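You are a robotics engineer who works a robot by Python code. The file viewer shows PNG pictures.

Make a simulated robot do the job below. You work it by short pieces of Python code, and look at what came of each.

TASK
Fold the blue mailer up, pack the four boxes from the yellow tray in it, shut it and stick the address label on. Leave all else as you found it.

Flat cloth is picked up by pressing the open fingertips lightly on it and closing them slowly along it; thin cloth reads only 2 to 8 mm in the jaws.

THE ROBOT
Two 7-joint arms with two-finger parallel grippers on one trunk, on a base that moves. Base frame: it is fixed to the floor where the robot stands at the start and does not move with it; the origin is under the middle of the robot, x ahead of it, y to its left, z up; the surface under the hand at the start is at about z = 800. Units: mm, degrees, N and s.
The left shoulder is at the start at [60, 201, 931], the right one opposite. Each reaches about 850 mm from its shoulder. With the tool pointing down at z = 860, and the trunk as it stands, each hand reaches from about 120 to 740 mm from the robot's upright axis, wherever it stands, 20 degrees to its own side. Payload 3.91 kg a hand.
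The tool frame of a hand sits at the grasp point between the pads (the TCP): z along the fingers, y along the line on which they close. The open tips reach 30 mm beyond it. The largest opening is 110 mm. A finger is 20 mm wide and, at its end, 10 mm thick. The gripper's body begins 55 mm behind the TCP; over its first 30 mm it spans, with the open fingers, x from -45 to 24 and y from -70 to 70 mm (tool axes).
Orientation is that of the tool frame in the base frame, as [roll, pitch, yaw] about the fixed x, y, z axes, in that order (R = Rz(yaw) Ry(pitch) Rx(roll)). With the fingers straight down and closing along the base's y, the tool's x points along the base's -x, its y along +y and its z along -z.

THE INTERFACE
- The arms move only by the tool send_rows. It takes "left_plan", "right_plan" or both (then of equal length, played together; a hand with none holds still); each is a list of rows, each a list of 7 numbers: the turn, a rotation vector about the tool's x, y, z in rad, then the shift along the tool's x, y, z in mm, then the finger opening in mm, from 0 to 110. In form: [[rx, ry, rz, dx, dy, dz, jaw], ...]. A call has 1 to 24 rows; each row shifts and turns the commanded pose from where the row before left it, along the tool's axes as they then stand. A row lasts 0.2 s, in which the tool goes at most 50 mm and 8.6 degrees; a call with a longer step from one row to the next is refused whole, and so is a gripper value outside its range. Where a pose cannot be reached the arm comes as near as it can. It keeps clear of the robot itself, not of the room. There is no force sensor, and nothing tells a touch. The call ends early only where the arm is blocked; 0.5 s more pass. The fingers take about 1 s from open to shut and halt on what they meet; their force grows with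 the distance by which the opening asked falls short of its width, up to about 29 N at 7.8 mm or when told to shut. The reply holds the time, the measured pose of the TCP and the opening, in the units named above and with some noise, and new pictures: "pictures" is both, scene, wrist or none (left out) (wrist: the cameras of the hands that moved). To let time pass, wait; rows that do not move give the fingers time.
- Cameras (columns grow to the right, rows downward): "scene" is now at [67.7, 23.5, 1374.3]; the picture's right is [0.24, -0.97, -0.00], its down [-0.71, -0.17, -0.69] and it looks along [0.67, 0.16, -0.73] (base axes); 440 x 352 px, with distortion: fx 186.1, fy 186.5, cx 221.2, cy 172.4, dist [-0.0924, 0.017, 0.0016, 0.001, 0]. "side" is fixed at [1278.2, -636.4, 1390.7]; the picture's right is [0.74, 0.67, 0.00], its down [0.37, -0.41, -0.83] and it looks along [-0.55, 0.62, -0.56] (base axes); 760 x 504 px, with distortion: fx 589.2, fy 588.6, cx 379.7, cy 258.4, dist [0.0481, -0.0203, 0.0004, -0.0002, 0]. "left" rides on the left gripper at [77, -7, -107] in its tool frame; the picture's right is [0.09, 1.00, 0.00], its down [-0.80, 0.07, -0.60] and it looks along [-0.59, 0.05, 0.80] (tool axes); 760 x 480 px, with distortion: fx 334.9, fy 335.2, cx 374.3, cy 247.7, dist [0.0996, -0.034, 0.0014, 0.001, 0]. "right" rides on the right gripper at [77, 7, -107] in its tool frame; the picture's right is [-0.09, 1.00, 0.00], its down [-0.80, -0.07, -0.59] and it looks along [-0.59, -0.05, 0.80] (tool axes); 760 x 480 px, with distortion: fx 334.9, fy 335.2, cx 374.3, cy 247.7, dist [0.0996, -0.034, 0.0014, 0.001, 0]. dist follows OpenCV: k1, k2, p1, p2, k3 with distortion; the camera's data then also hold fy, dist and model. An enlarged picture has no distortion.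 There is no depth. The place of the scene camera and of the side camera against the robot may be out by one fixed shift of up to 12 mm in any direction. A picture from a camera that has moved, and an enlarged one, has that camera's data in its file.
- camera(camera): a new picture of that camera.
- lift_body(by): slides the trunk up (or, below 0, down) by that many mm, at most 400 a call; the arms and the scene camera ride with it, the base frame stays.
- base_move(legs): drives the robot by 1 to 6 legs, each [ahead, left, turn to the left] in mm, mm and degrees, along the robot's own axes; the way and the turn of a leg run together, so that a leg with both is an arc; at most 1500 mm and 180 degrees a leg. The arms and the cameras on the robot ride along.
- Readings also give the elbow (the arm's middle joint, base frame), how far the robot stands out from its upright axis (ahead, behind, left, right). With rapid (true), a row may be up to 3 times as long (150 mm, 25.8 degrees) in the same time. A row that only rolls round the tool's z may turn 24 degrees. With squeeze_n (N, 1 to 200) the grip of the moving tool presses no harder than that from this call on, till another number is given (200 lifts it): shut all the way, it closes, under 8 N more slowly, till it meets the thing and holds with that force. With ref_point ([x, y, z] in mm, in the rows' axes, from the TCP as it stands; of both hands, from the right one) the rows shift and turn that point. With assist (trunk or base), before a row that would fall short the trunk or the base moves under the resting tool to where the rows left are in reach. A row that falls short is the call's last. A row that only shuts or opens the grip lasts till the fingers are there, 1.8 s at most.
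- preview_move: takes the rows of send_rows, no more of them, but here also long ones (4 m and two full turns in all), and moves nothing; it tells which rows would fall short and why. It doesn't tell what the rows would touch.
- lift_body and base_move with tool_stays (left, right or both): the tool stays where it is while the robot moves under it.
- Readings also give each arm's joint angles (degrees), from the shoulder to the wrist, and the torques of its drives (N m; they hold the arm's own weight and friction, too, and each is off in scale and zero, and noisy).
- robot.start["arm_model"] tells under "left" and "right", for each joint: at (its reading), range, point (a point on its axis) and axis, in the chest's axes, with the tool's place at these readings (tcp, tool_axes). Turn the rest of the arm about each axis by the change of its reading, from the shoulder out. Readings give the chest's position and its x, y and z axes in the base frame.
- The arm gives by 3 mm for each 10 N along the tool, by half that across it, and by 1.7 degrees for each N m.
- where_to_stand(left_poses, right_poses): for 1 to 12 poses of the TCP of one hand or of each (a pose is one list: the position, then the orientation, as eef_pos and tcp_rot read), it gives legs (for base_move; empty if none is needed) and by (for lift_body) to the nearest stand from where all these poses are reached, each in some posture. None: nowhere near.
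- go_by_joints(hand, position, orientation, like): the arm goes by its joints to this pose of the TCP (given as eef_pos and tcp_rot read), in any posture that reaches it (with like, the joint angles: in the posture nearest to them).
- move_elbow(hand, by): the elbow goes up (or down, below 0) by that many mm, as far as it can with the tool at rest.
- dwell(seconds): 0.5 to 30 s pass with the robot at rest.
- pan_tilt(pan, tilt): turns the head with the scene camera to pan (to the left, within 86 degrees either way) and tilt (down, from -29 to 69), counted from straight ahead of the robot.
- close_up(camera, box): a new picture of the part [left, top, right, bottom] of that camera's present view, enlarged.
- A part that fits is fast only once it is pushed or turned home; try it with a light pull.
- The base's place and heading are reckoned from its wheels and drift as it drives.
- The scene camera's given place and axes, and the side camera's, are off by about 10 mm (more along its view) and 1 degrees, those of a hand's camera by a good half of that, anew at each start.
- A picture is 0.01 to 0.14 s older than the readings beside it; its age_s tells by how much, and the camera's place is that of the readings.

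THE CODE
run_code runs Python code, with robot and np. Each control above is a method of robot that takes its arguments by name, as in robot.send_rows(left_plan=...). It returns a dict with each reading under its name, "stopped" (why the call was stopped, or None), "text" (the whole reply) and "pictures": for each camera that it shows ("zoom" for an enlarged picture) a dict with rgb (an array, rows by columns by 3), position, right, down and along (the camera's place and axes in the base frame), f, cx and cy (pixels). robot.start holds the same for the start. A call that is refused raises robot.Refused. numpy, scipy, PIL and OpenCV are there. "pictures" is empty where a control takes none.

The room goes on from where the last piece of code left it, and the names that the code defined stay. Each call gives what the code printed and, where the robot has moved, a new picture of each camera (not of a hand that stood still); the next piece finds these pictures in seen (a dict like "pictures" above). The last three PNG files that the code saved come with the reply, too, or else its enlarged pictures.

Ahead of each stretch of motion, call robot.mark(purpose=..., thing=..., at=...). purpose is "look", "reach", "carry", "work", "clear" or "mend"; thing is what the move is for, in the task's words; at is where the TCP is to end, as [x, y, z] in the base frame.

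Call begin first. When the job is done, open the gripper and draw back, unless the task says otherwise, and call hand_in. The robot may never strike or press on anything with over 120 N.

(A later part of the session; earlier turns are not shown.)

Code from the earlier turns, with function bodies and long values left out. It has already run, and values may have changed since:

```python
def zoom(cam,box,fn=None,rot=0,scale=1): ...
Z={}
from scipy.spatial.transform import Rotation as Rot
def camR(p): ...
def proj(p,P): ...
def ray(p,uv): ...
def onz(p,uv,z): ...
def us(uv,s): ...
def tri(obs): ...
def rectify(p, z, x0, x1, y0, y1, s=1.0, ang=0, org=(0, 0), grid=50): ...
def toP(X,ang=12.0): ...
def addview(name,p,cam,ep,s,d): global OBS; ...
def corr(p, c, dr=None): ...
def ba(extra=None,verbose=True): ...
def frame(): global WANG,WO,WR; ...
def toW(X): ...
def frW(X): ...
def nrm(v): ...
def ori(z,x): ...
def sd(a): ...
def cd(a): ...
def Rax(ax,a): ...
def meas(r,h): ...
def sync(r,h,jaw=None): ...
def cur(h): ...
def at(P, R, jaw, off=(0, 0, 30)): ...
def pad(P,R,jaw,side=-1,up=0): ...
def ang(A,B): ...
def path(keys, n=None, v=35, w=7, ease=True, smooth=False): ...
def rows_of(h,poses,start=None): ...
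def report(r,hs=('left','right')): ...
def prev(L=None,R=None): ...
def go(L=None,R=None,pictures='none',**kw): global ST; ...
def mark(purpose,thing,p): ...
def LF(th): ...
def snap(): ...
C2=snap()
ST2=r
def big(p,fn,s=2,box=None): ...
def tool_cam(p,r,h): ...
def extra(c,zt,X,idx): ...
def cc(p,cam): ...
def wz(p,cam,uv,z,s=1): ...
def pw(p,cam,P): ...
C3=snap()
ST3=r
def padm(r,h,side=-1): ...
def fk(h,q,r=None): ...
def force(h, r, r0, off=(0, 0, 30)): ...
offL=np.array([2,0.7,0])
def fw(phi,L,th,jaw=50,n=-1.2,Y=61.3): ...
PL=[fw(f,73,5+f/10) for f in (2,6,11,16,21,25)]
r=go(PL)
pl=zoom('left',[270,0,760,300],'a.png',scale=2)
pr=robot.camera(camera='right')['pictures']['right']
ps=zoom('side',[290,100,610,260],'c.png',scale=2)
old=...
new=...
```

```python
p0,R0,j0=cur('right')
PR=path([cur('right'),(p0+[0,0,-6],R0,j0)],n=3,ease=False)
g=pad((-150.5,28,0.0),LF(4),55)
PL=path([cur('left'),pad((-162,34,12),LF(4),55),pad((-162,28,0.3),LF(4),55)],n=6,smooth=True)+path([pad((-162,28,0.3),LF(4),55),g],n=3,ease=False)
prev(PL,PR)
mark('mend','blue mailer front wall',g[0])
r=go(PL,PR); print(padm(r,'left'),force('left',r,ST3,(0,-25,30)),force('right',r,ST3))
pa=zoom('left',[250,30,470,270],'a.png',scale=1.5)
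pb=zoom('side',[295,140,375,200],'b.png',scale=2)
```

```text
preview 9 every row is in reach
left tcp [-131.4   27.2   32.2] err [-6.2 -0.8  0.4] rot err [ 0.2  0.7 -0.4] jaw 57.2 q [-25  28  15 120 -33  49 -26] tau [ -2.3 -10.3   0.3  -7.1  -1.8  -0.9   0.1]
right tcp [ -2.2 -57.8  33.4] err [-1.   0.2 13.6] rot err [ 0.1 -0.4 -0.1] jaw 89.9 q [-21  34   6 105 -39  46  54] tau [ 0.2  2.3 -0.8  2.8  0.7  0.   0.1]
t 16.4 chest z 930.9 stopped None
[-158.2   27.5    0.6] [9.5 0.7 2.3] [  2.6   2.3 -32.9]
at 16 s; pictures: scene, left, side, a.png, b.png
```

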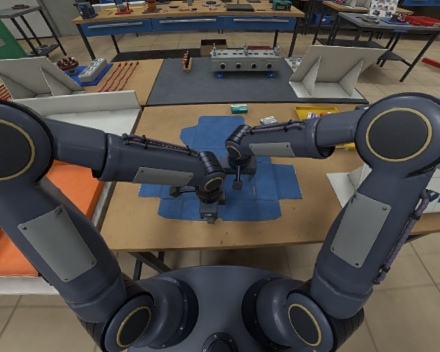

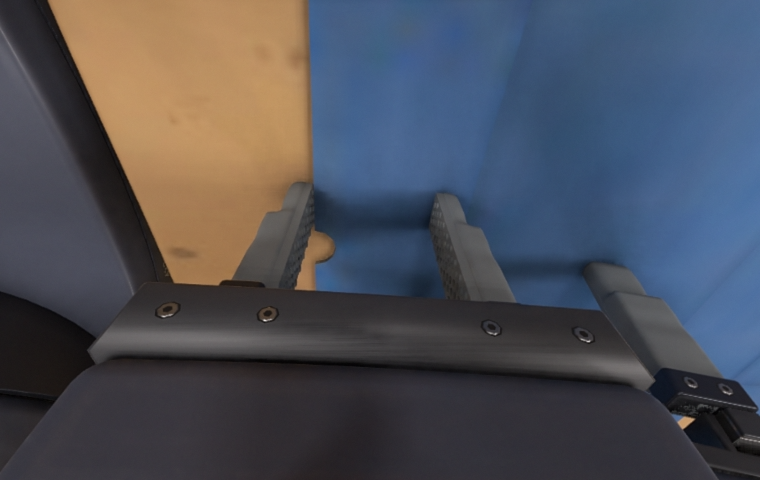

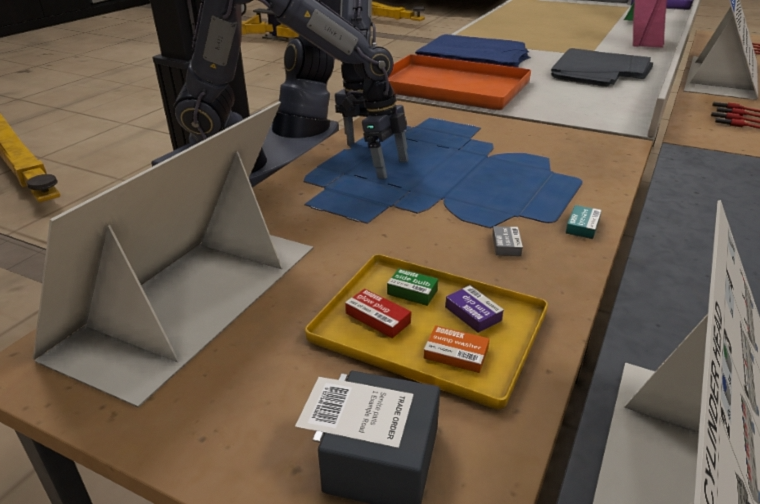

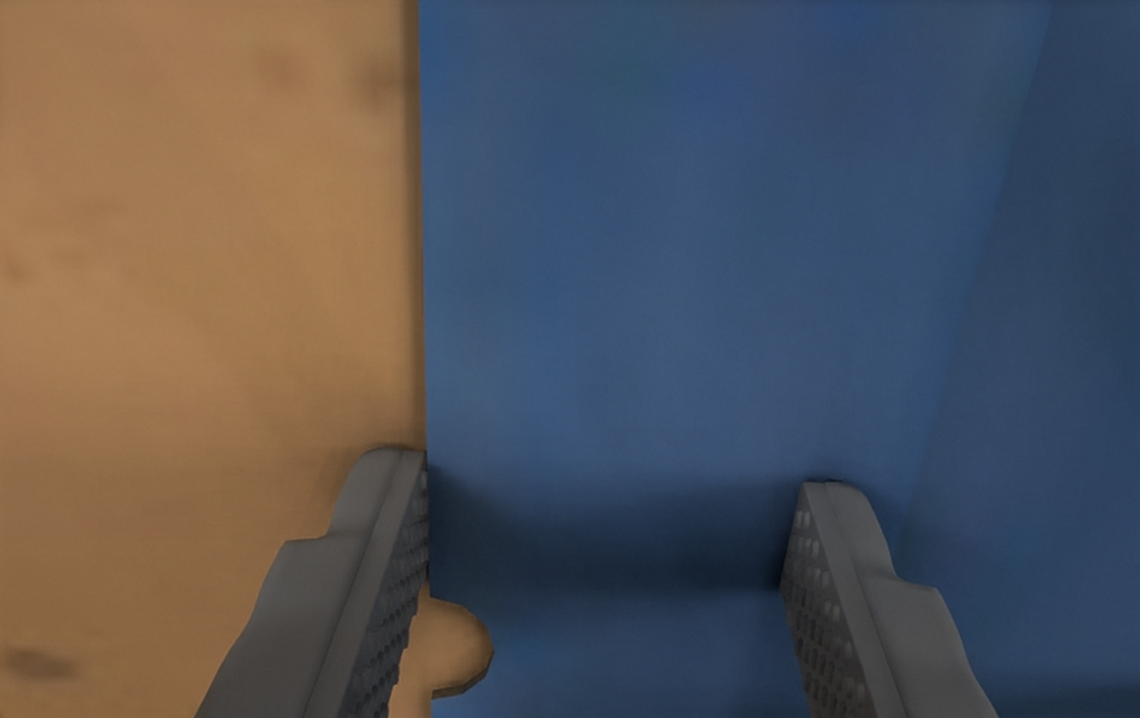

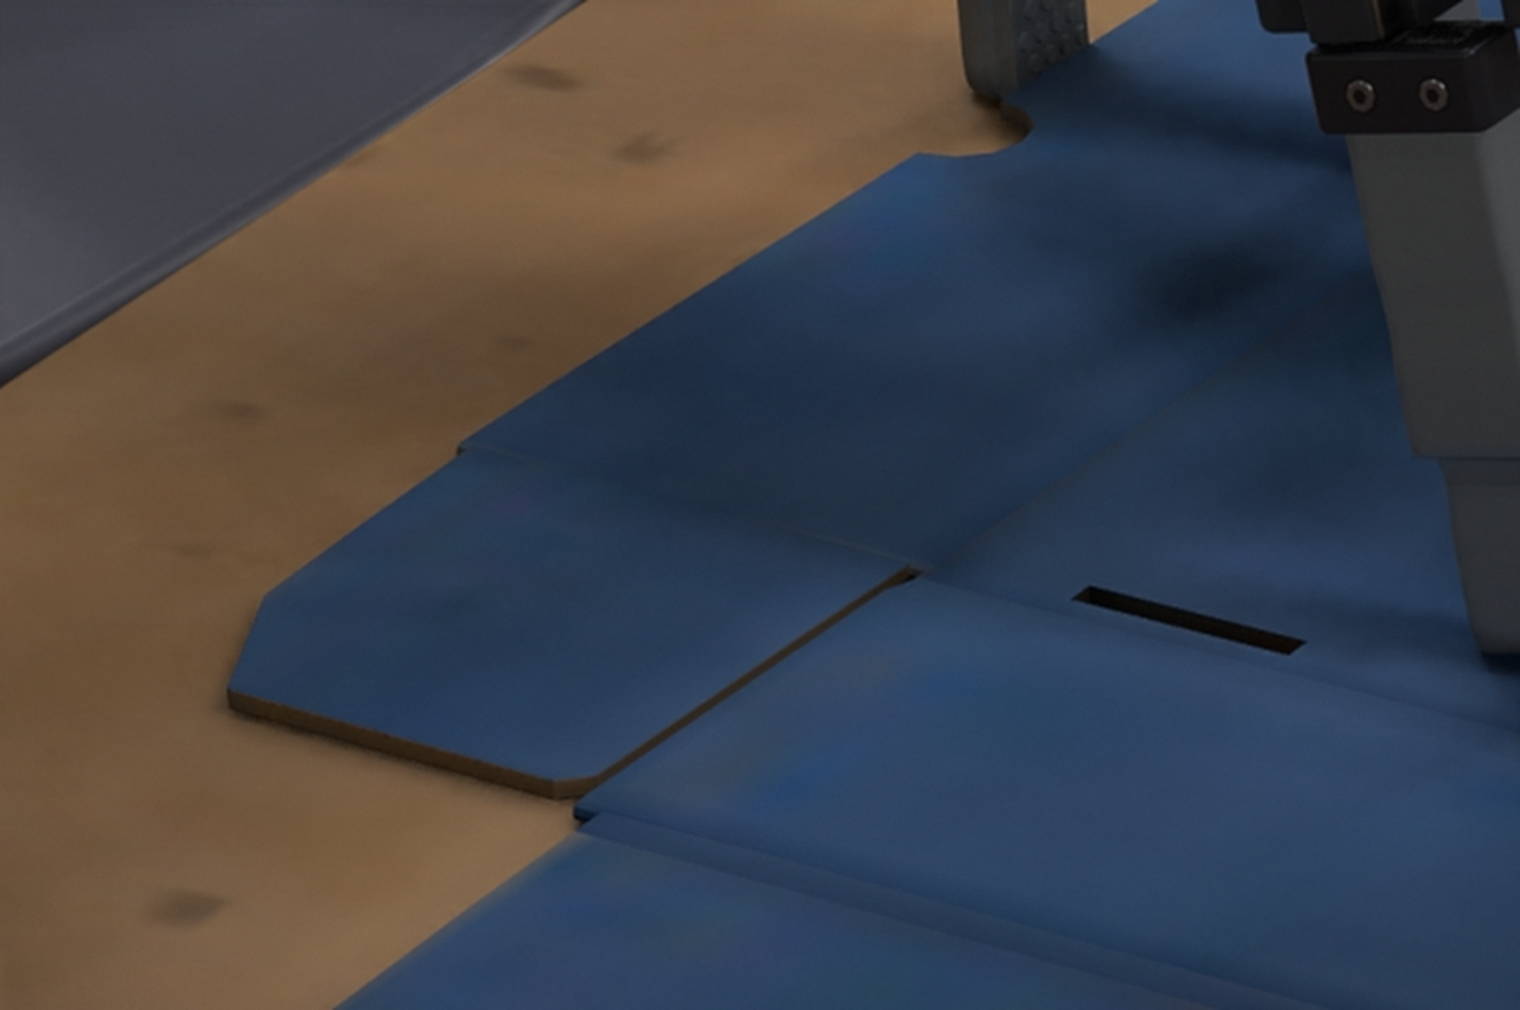

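```python
offL=np.array([0,0,0])
mark('work','blue mailer front wall',fw(50,67,10,55,Y=28)[0])
PL=[fw(f,67,4+f/10,55,Y=28) for f in (1,2.5,4)]
r=go(PL); print(padm(r,'left'),force('left',r,ST3,(0,-25,30)),force('right',r,ST3))
pa=zoom('left',[250,30,470,270],'a.png',scale=1.5)
pb=zoom('side',[295,140,375,200],'b.png',scale=2)
```

```text
left tcp [-129.8   28.5   33.6] err [-5.   0.5 -3.4] rot err [0.3 0.6 0.1] jaw 56.9 q [-25  27  15 120 -33  50 -26] tau [ -3.1 -10.8   1.1  -7.8  -1.4  -1.2   0.2]
right tcp [ -1.9 -57.7  33.4] err [-0.7  0.3 13.6] rot err [ 0.1 -0.4 -0.1] jaw 89.9 q [-21  34   6 105 -39  46  54] tau [ 0.3  2.5 -0.2  2.9  0.7  0.   0. ]
t 17.3 chest z 930.9 stopped None
[-156.2   28.6    1.8] [ 8.4 -1.3  4.9] [  2.2   2.7 -33.1]
at 17 s; pictures: scene, left, side, a.png, b.png
```

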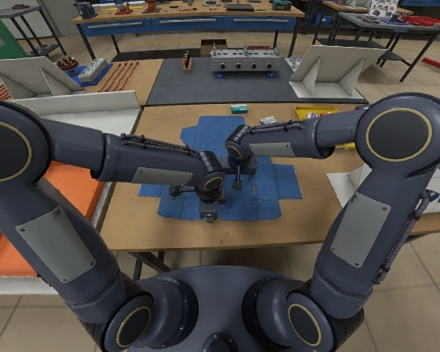

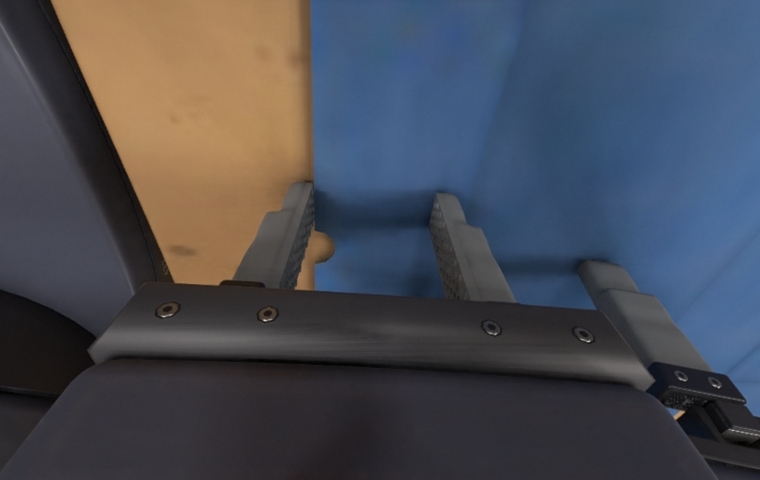

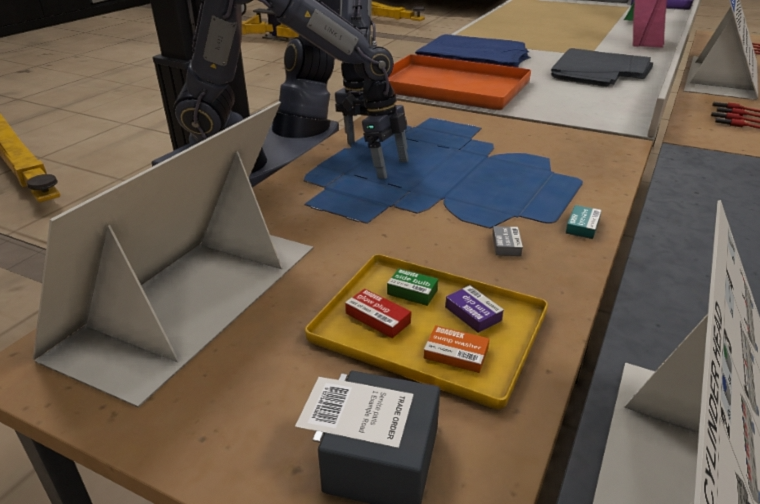

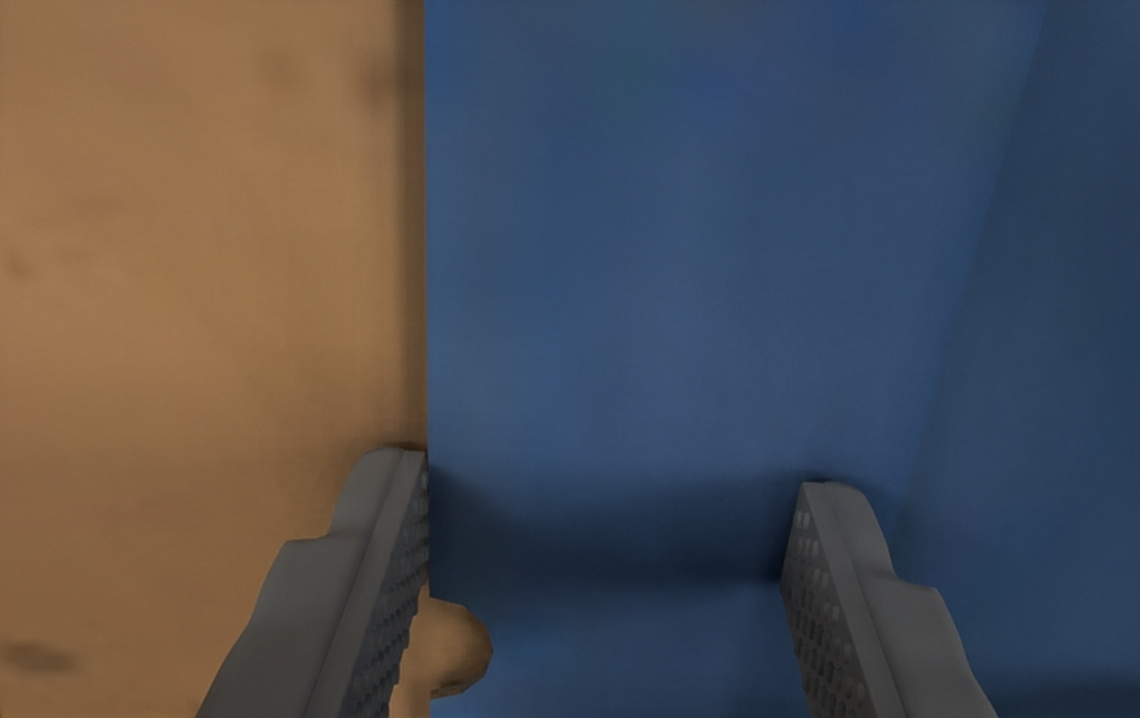

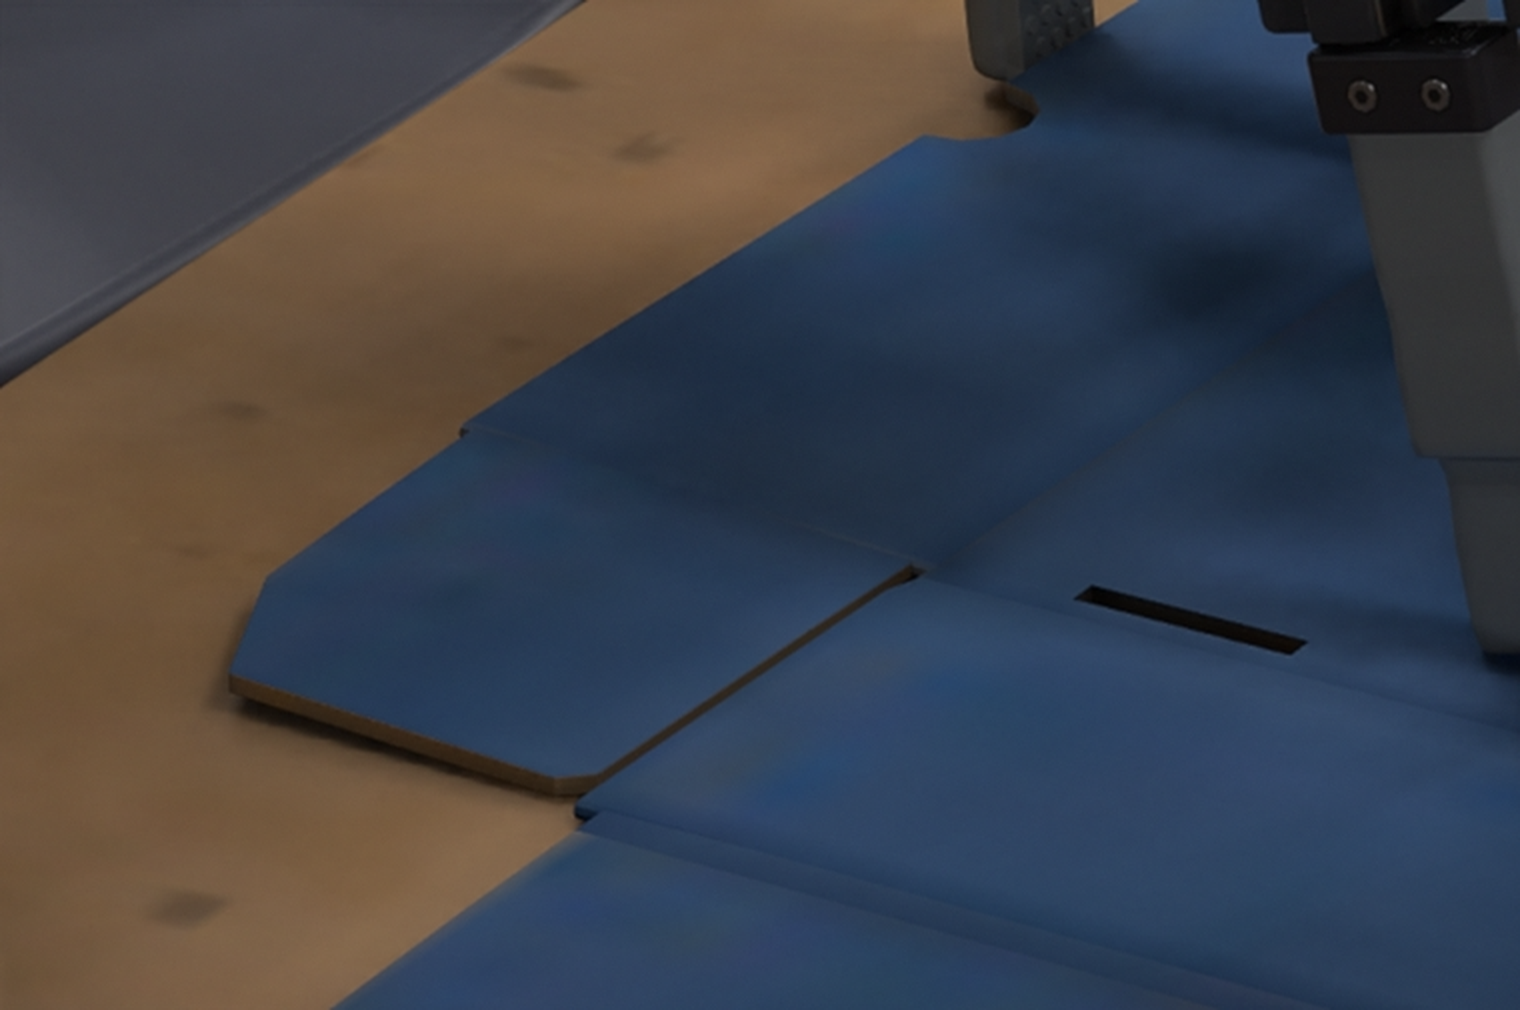

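```python
TC={h:tool_cam(C2['z_'+h],ST2,h) for h in('left','right')}
def pose_from_pic(p,h):
    Rw=camR(p).T@camR(TC[h]); T=p['position']-Rw@TC[h]['position']
    return toW(T),WR.T@Rw
T,R=pose_from_pic(pa,'left'); print('pad by picture',T+R@[0,-28.4,30])
PL=[fw(f,66.5,4+f/10,55,Y=28) for f in (6,9,12,15)]
r=go(PL); print(padm(r,'left'),force('left',r,ST3,(0,-25,30)),force('right',r,ST3))
pa=zoom('left',[250,30,470,270],'a.png',scale=1.5)
T,R=pose_from_pic(pa,'left'); print('pad by picture',T+R@[0,-28.4,30])
pb=zoom('side',[295,125,385,200],'b.png',scale=2)
```

```text
pad by picture [-154.5   31.     4.1]
left tcp [-128.3   28.7   49.5] err [-5.3  0.7 -0.5] rot err [ 0.4  1.1 -0.4] jaw 57.1 q [-26  26  16 119 -33  52 -27] tau [ -2.7 -11.3   1.1  -8.5  -1.6  -1.4   0.1]
right tcp [ -1.7 -57.7  33.4] err [-0.5  0.3 13.6] rot err [ 0.1 -0.4 -0.2] jaw 89.9 q [-21  34   6 105 -39  46  54] tau [ 0.2  2.3 -0.3  3.2  0.8  0.2  0. ]
t 18.5 chest z 930.9 stopped None
[-154.5   29.1   17.4] [10.  -1.4  6. ] [  1.2   2.2 -32.4]
pad by picture [-152.8   29.3   18.1]
at 19 s; pictures: scene, left, side, a.png, b.png
```

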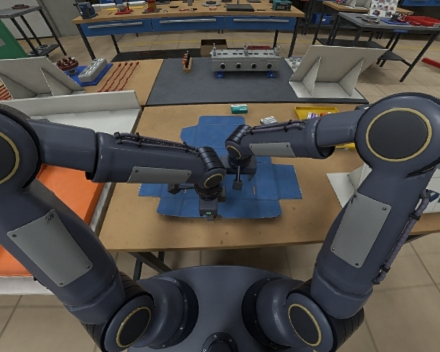

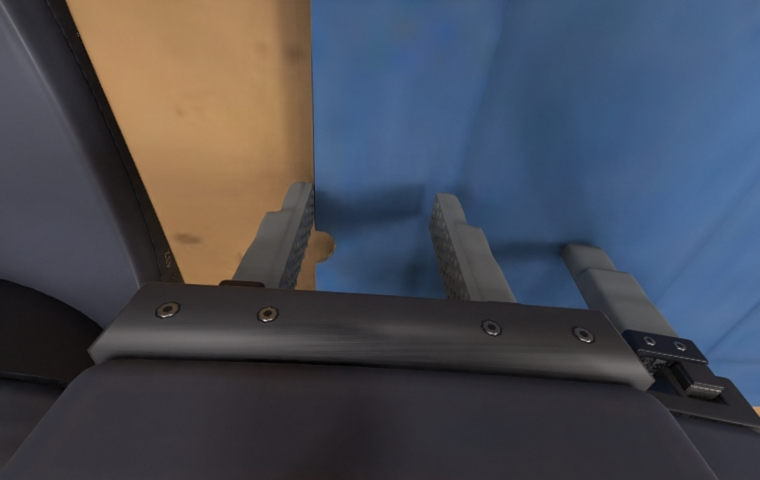

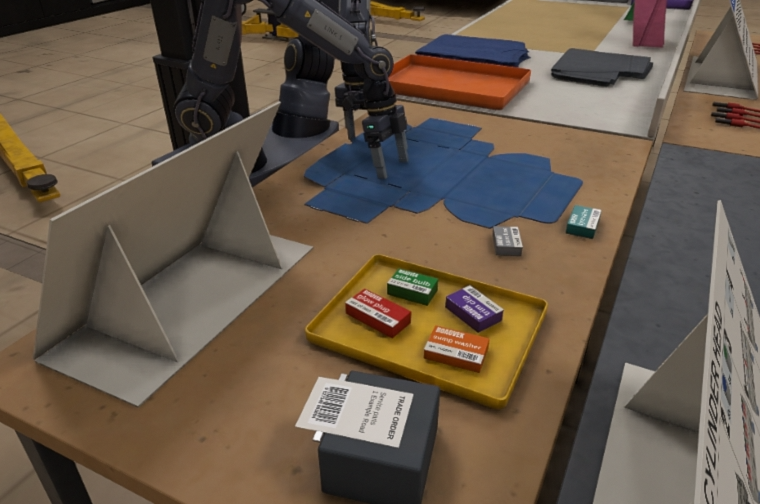

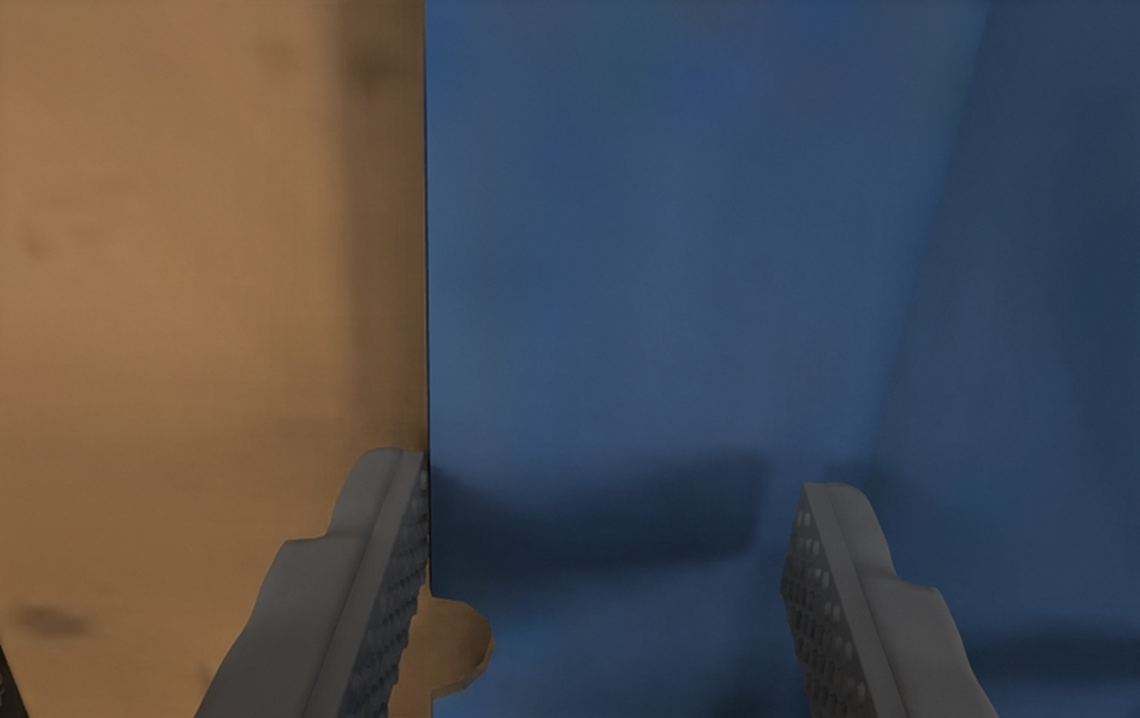

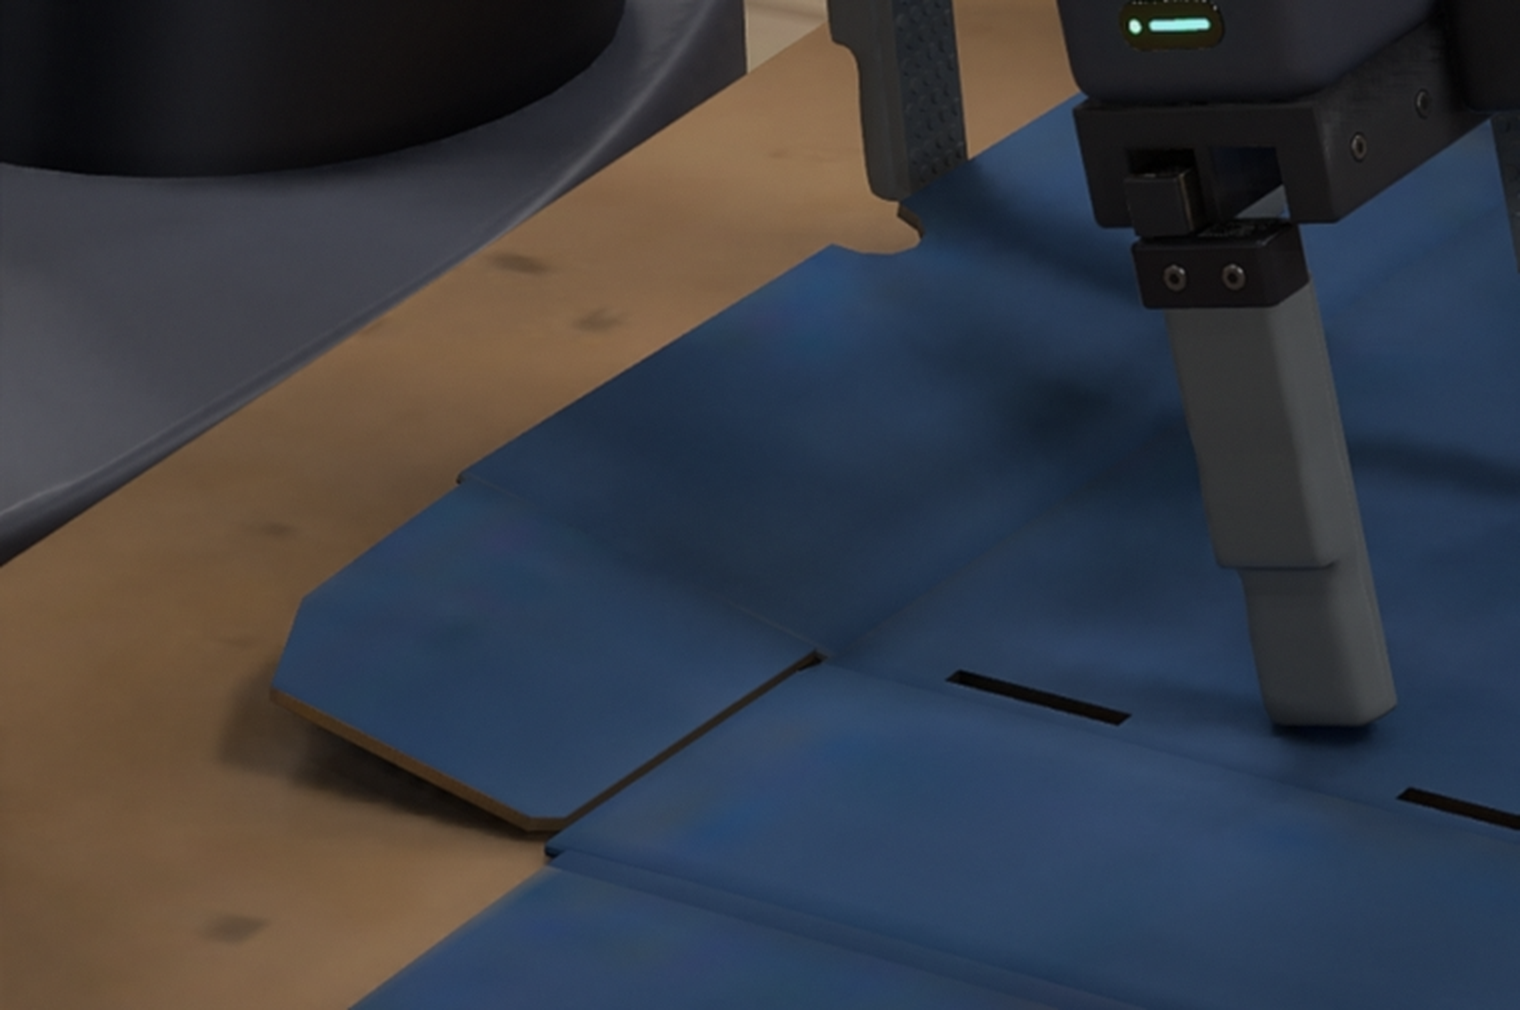

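```python
PL=[fw(f,L,th,55,Y=28) for f,L,th in ((18,64,6),(23,63,7),(29,63,8),(35,63.5,9),(42,64.5,10),(49,65.5,11),(55,66.5,12))]
prev(PL)
r=go(PL); print(padm(r,'left'),force('left',r,ST3,(0,-25,30)),force('right',r,ST3))
pa=zoom('left',[250,30,470,270],'a.png',scale=1.5)
pb=zoom('side',[295,100,415,200],'b.png',scale=2)
```

```text
preview 7 every row is in reach
left tcp [-101.1   27.3   90.2] err [ 0.3 -0.7 -0.1] rot err [-0.1 -0.2  0. ] jaw 55.2 q [-27  21  16 116 -36  54 -26] tau [-3.3 -8.4  1.6 -4.8 -0.2 -0.1  0.1]
right tcp [ -0.2 -56.7  33.5] err [ 1.1  1.3 13.7] rot err [-0.  -0.5 -0.3] jaw 89.8 q [-21  34   6 105 -39  46  54] tau [ 0.2  2.8 -0.4  3.8  0.9  0.5 -0. ]
t 20.3 chest z 930.9 stopped None
[-121.8   27.3   55. ] [0.7 0.  2.4] [  0.3   1.8 -33. ]
at 20 s; pictures: scene, left, side, a.png, b.png
```

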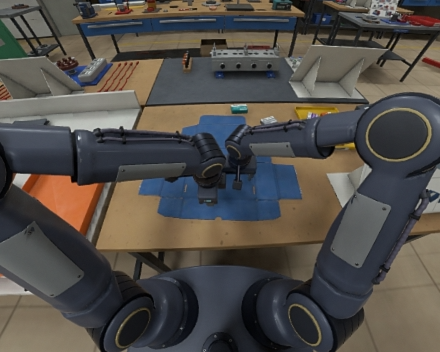

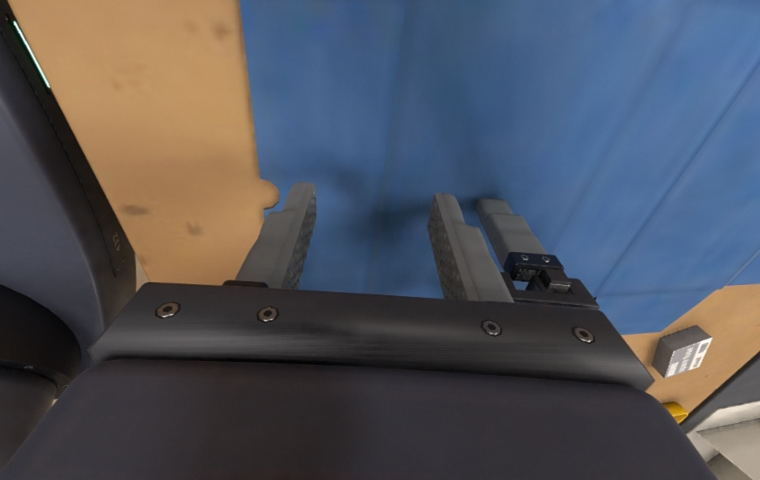

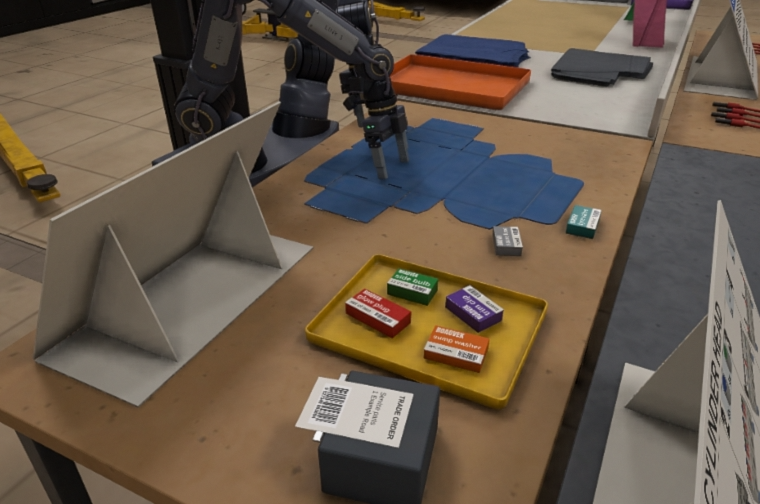

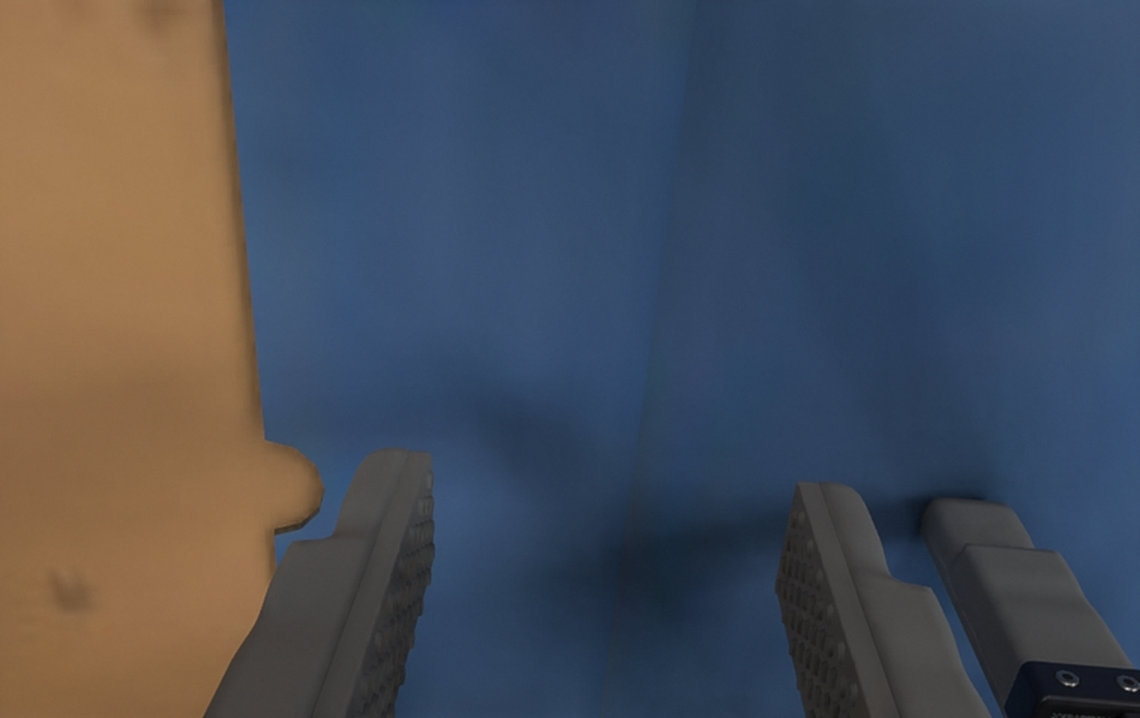

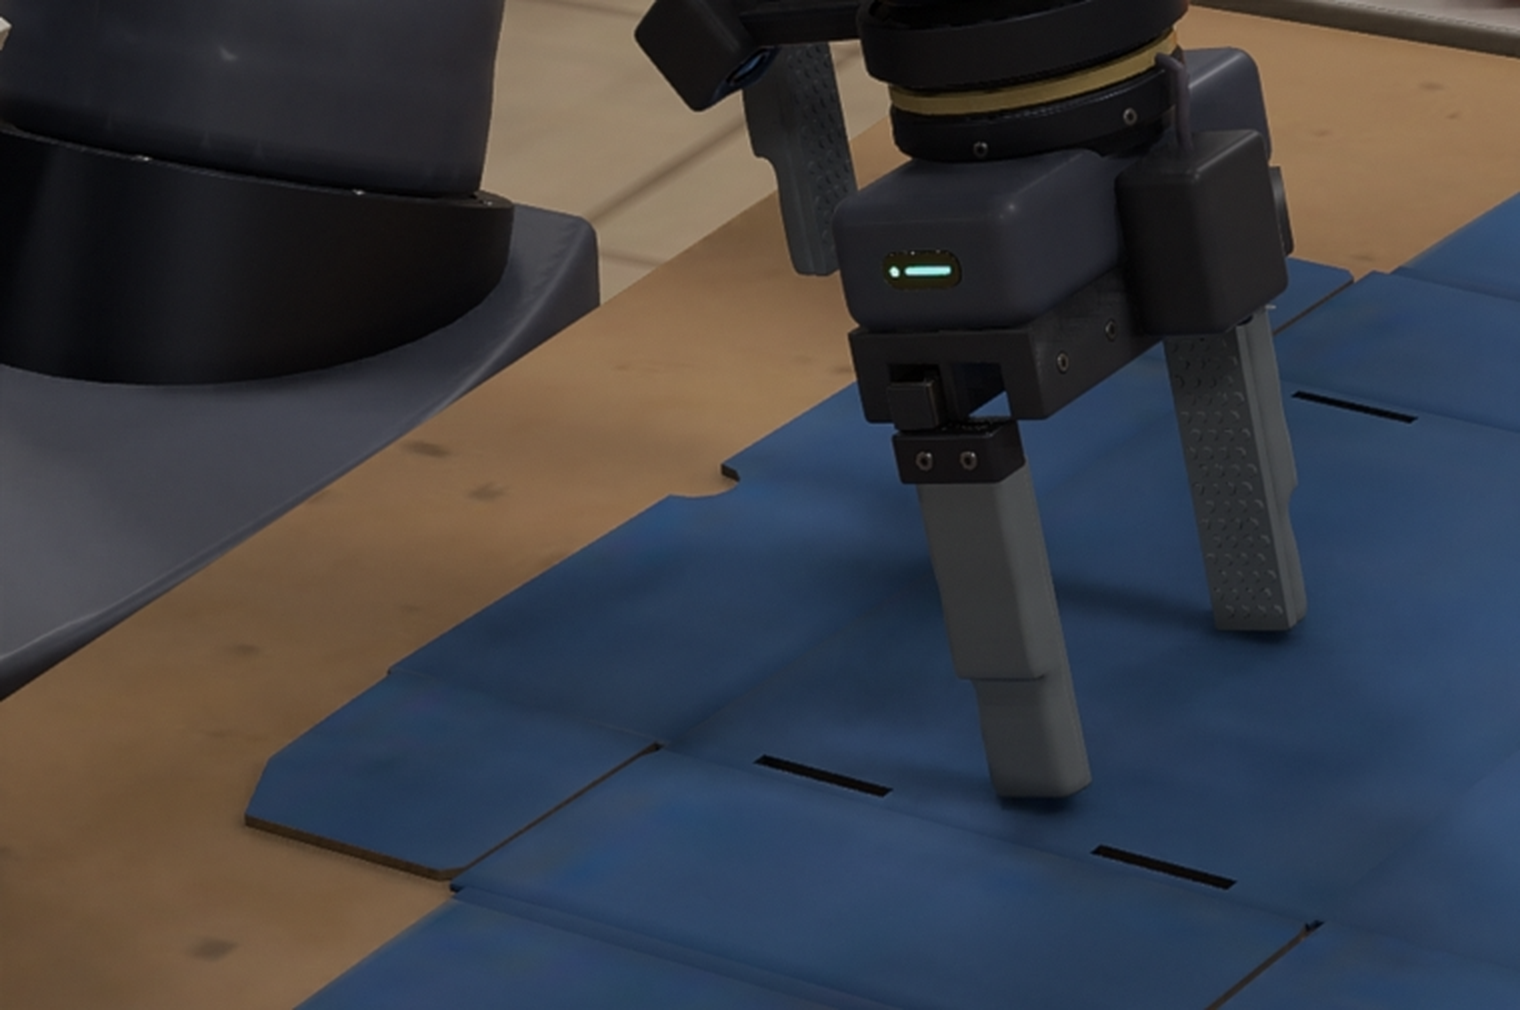

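```python
addview('l3',C3['z_left'],'left',1,2,dict(fL=(636,133),nL=(617,859),sLnn=(1374,233)))
addview('r3',C3['right'],'right',1,1,dict(sRnn=(174,46),sRnf=(216,135.5),sLfn=(741,193),sLff=(699,240)))
def extra2(c,zt,X,idx): return np.r_[extra(c,zt,X,idx),(zt-799.9)/0.2]
CC,ZT,PT=ba(extra2); frame(); WO[2]=799.9
for k in PT: print(k,toW(PT[k]),end='; ')
ps=zoom('side',[290,100,610,260],'c.png',scale=2)
psc=zoom('scene',[130,100,310,235],'b.png',scale=3.5)
```

```text
cams [[  1.6   1.8 -10.8   0.   -0.1   0. ]
 [  2.8   3.7  -0.7  -0.2   0.1  -0.7]
 [  2.3  -1.    7.2  -0.6   0.1  -0.1]
 [-12.6   9.7  14.3   0.2   0.1   0.3]] drift [-1.8 -5.  -0.2] table 799.7900214171177 +- 0.213492490371798 pt sd [0.9 0.8 0.5]
r1 rms 0.37 []
l1 rms 0.45 []
s1 rms 0.41 []
d0 rms 0.54 [('eRf_c', np.float64(1.3)), ('eLn_c', np.float64(1.3)), ('nR', np.float64(1.3))]
s0 rms 0.43 []
l0 rms 0.63 [('eLf_c', np.float64(1.6)), ('spot3', np.float64(1.5))]
r2 rms 0.33 []
l2 rms 0.45 []
l3 rms 0.22 []
r3 rms 0.55 []
W [459.5 345.5 799.8] 11.671626531413631
eLf_c [151.8 177.4   3.2]; eLf_t [139.6 201.5   3.5]; eLn_c [-151.8  177.7    2.4]; eLn_t [-139.5  202.2    2.1]; eRf_c [ 152.3 -177.9    2.8]; eRf_t [ 139.9 -201.7    2.7]; eRn_c [-152.5 -176.8    2.9]; eRn_t [-140.2 -201.8    2.2]; fL [-157.4  125.3    2.1]; fR [-157.6 -125.7    1.8]; iLf [ 75.5 286.2   2.6]; iLn [-75.3 285.9   2.2]; iRf [  74.9 -286.3    2.8]; iRn [ -75.5 -286.1    2.3]; lL [317.4 117.4   1.9]; lR [ 317.6 -117.6    2.9]; nL [-157.7   10.8    1.8]; nR [-158.   -11.     2.4]; oLf [ 82.8 205.7   2.1]; oLn [-82.7 205.5   2. ]; oRf [  82.3 -205.5    2.5]; oRn [ -82.6 -205.4    2.1]; sLff [ 59.7 121.5   3. ]; sLfn [ 26.4 121.3   2.7]; sLnf [-26.2 121.5   2.9]; sLnn [-59.9 121.4   2.8]; sRff [  59.9 -121.6    3. ]; sRfn [  26.2 -121.4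    2.8]; sRnf [ -26.3 -121.5    2.9]; sRnn [ -59.8 -121.2    2.7]; spot1 [-112.2 -248.6    0. ]; spot2 [ 123.7 -307.9   -0.1]; spot3 [203.  301.4   0. ]; spot4 [-197.   -21.3    0.5]; wLf [286.6 184.2   2.8]; wLn [228.3 184.    2.4]; wRf [ 286.2 -184.1    3.1]; wRn [ 227.8 -184.3    2.4];
at 20 s; pictures: c.png, b.png
```

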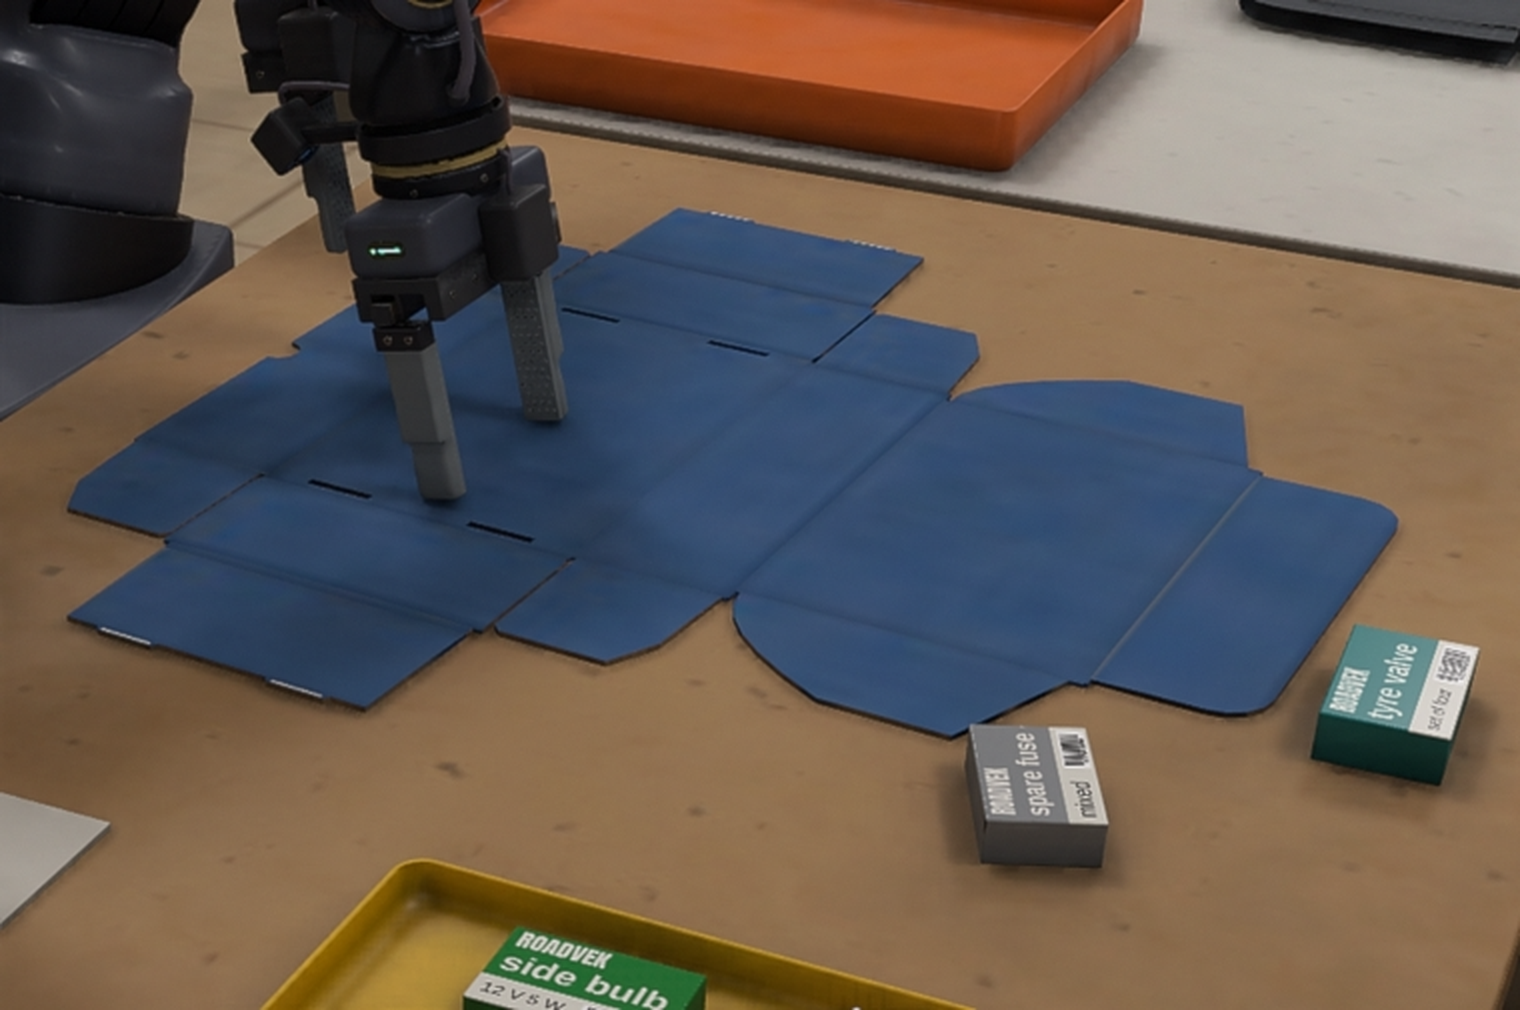

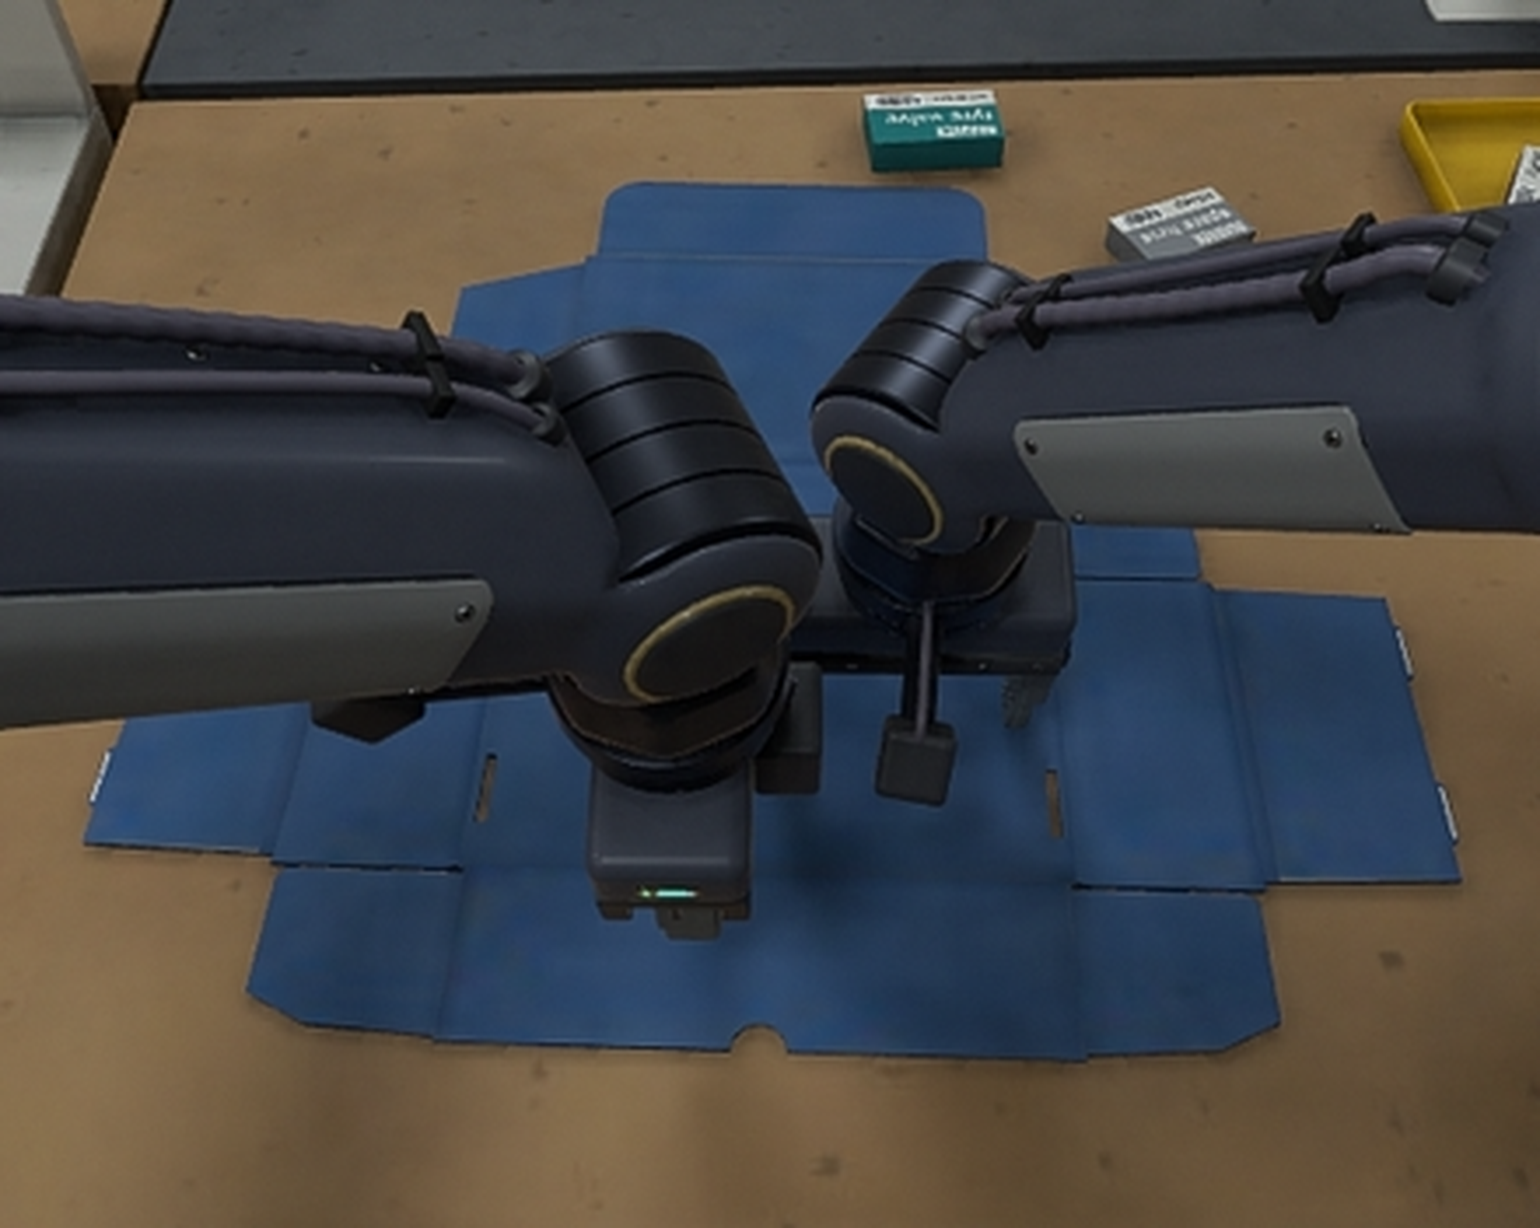

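```python
MODEL={k:toW(v) for k,v in PT.items()}
W0=(WO.copy(),WANG)
def setW(o,a):
    global WO,WR,WANG
    WO=np.array([o[0],o[1],799.9]); WANG=a; WR=Rot.from_euler('z',a,degrees=True).as_matrix()
def fitW(pairs,apply=True):
    # pairs: (model xy, measured xy in present W)
    A=np.array([a[:2] for a,b in pairs]);B=np.array([b[:2] for a,b in pairs])
    a,b=A-A.mean(0),B-B.mean(0)
    t=np.arctan2((a[:,0]*b[:,1]-a[:,1]*b[:,0]).sum(),(a*b).sum()); Q=np.array([[np.cos(t),-np.sin(t)],[np.sin(t),np.cos(t)]])
    d=B.mean(0)-Q@A.mean(0)
    print('shift',d,'turn %.2f'%np.degrees(t),'res',np.linalg.norm(A@Q.T+d-B,axis=1))
    if apply: setW(frW([d[0],d[1],0]),WANG+np.degrees(t))
def prs(p,cam,s,d): return [(MODEL[k],wz(p,cam,uv,MODEL[k][2],s)[0]) for k,uv in d.items()]
A=prs(ps,'side',2,dict(sRnn=(310,482),sRff=(533,539.5),sLnn=(563,310),sLff=(769,354),iRn=(67,617),iRf=(364,706),iLn=(679,208),iLf=(923,257),wLf=(1243,406),wRf=(950,734)))
B=prs(psc,'scene',3.5,dict(iLn=(84,844),iRn=(1460,880),iRf=(1384,599),fL=(431,1037),fR=(1086,1058),eLn_t=(246,989),eRn_t=(1280,1022),wLf=(462,287)))
fitW(A,False);fitW(B,False);fitW(A+B)
def LO(th,rho=0,psi=0):
    # pad faces +X, leaning back by th; top leans to +Y by rho; psi about the finger
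    return LF(th)@Rax((0,1,0),rho)@Rax((0,0,1),psi)
print(LO(0,20),LO(0,0,5))
def fc(phi,L,R,jaw=55,Y=22,n=-1.2,cx=-9):
    P=np.array([-82.5-L*cd(phi)+n*sd(phi),Y,1.5+L*sd(phi)+n*cd(phi)])
    return at(P,R,jaw,(cx,-jaw/2,30))
```

```text
shift [4.5 0.3] turn -1.37 res [1.7 0.5 2.2 0.6 0.2 0.9 1.9 1.8 0.9 0.7]
shift [4.4 0.1] turn -1.33 res [0.9 0.6 0.1 1.1 0.3 0.2 0.4 0.2]
shift [4.4 0.2] turn -1.35 res [1.6 0.5 2.2 0.7 0.4 1.  2.  1.8 0.9 0.7 1.  0.7 0.1 0.9 0.2 0.2 0.4 0.1]
[[ 0.   1.   0. ]
 [ 0.9  0.   0.3]
 [ 0.3  0.  -0.9]] [[ 0.1  1.   0. ]
 [ 1.  -0.1  0. ]
 [ 0.   0.  -1. ]]
at 20 s; pictures: none, as the robot has not moved
```

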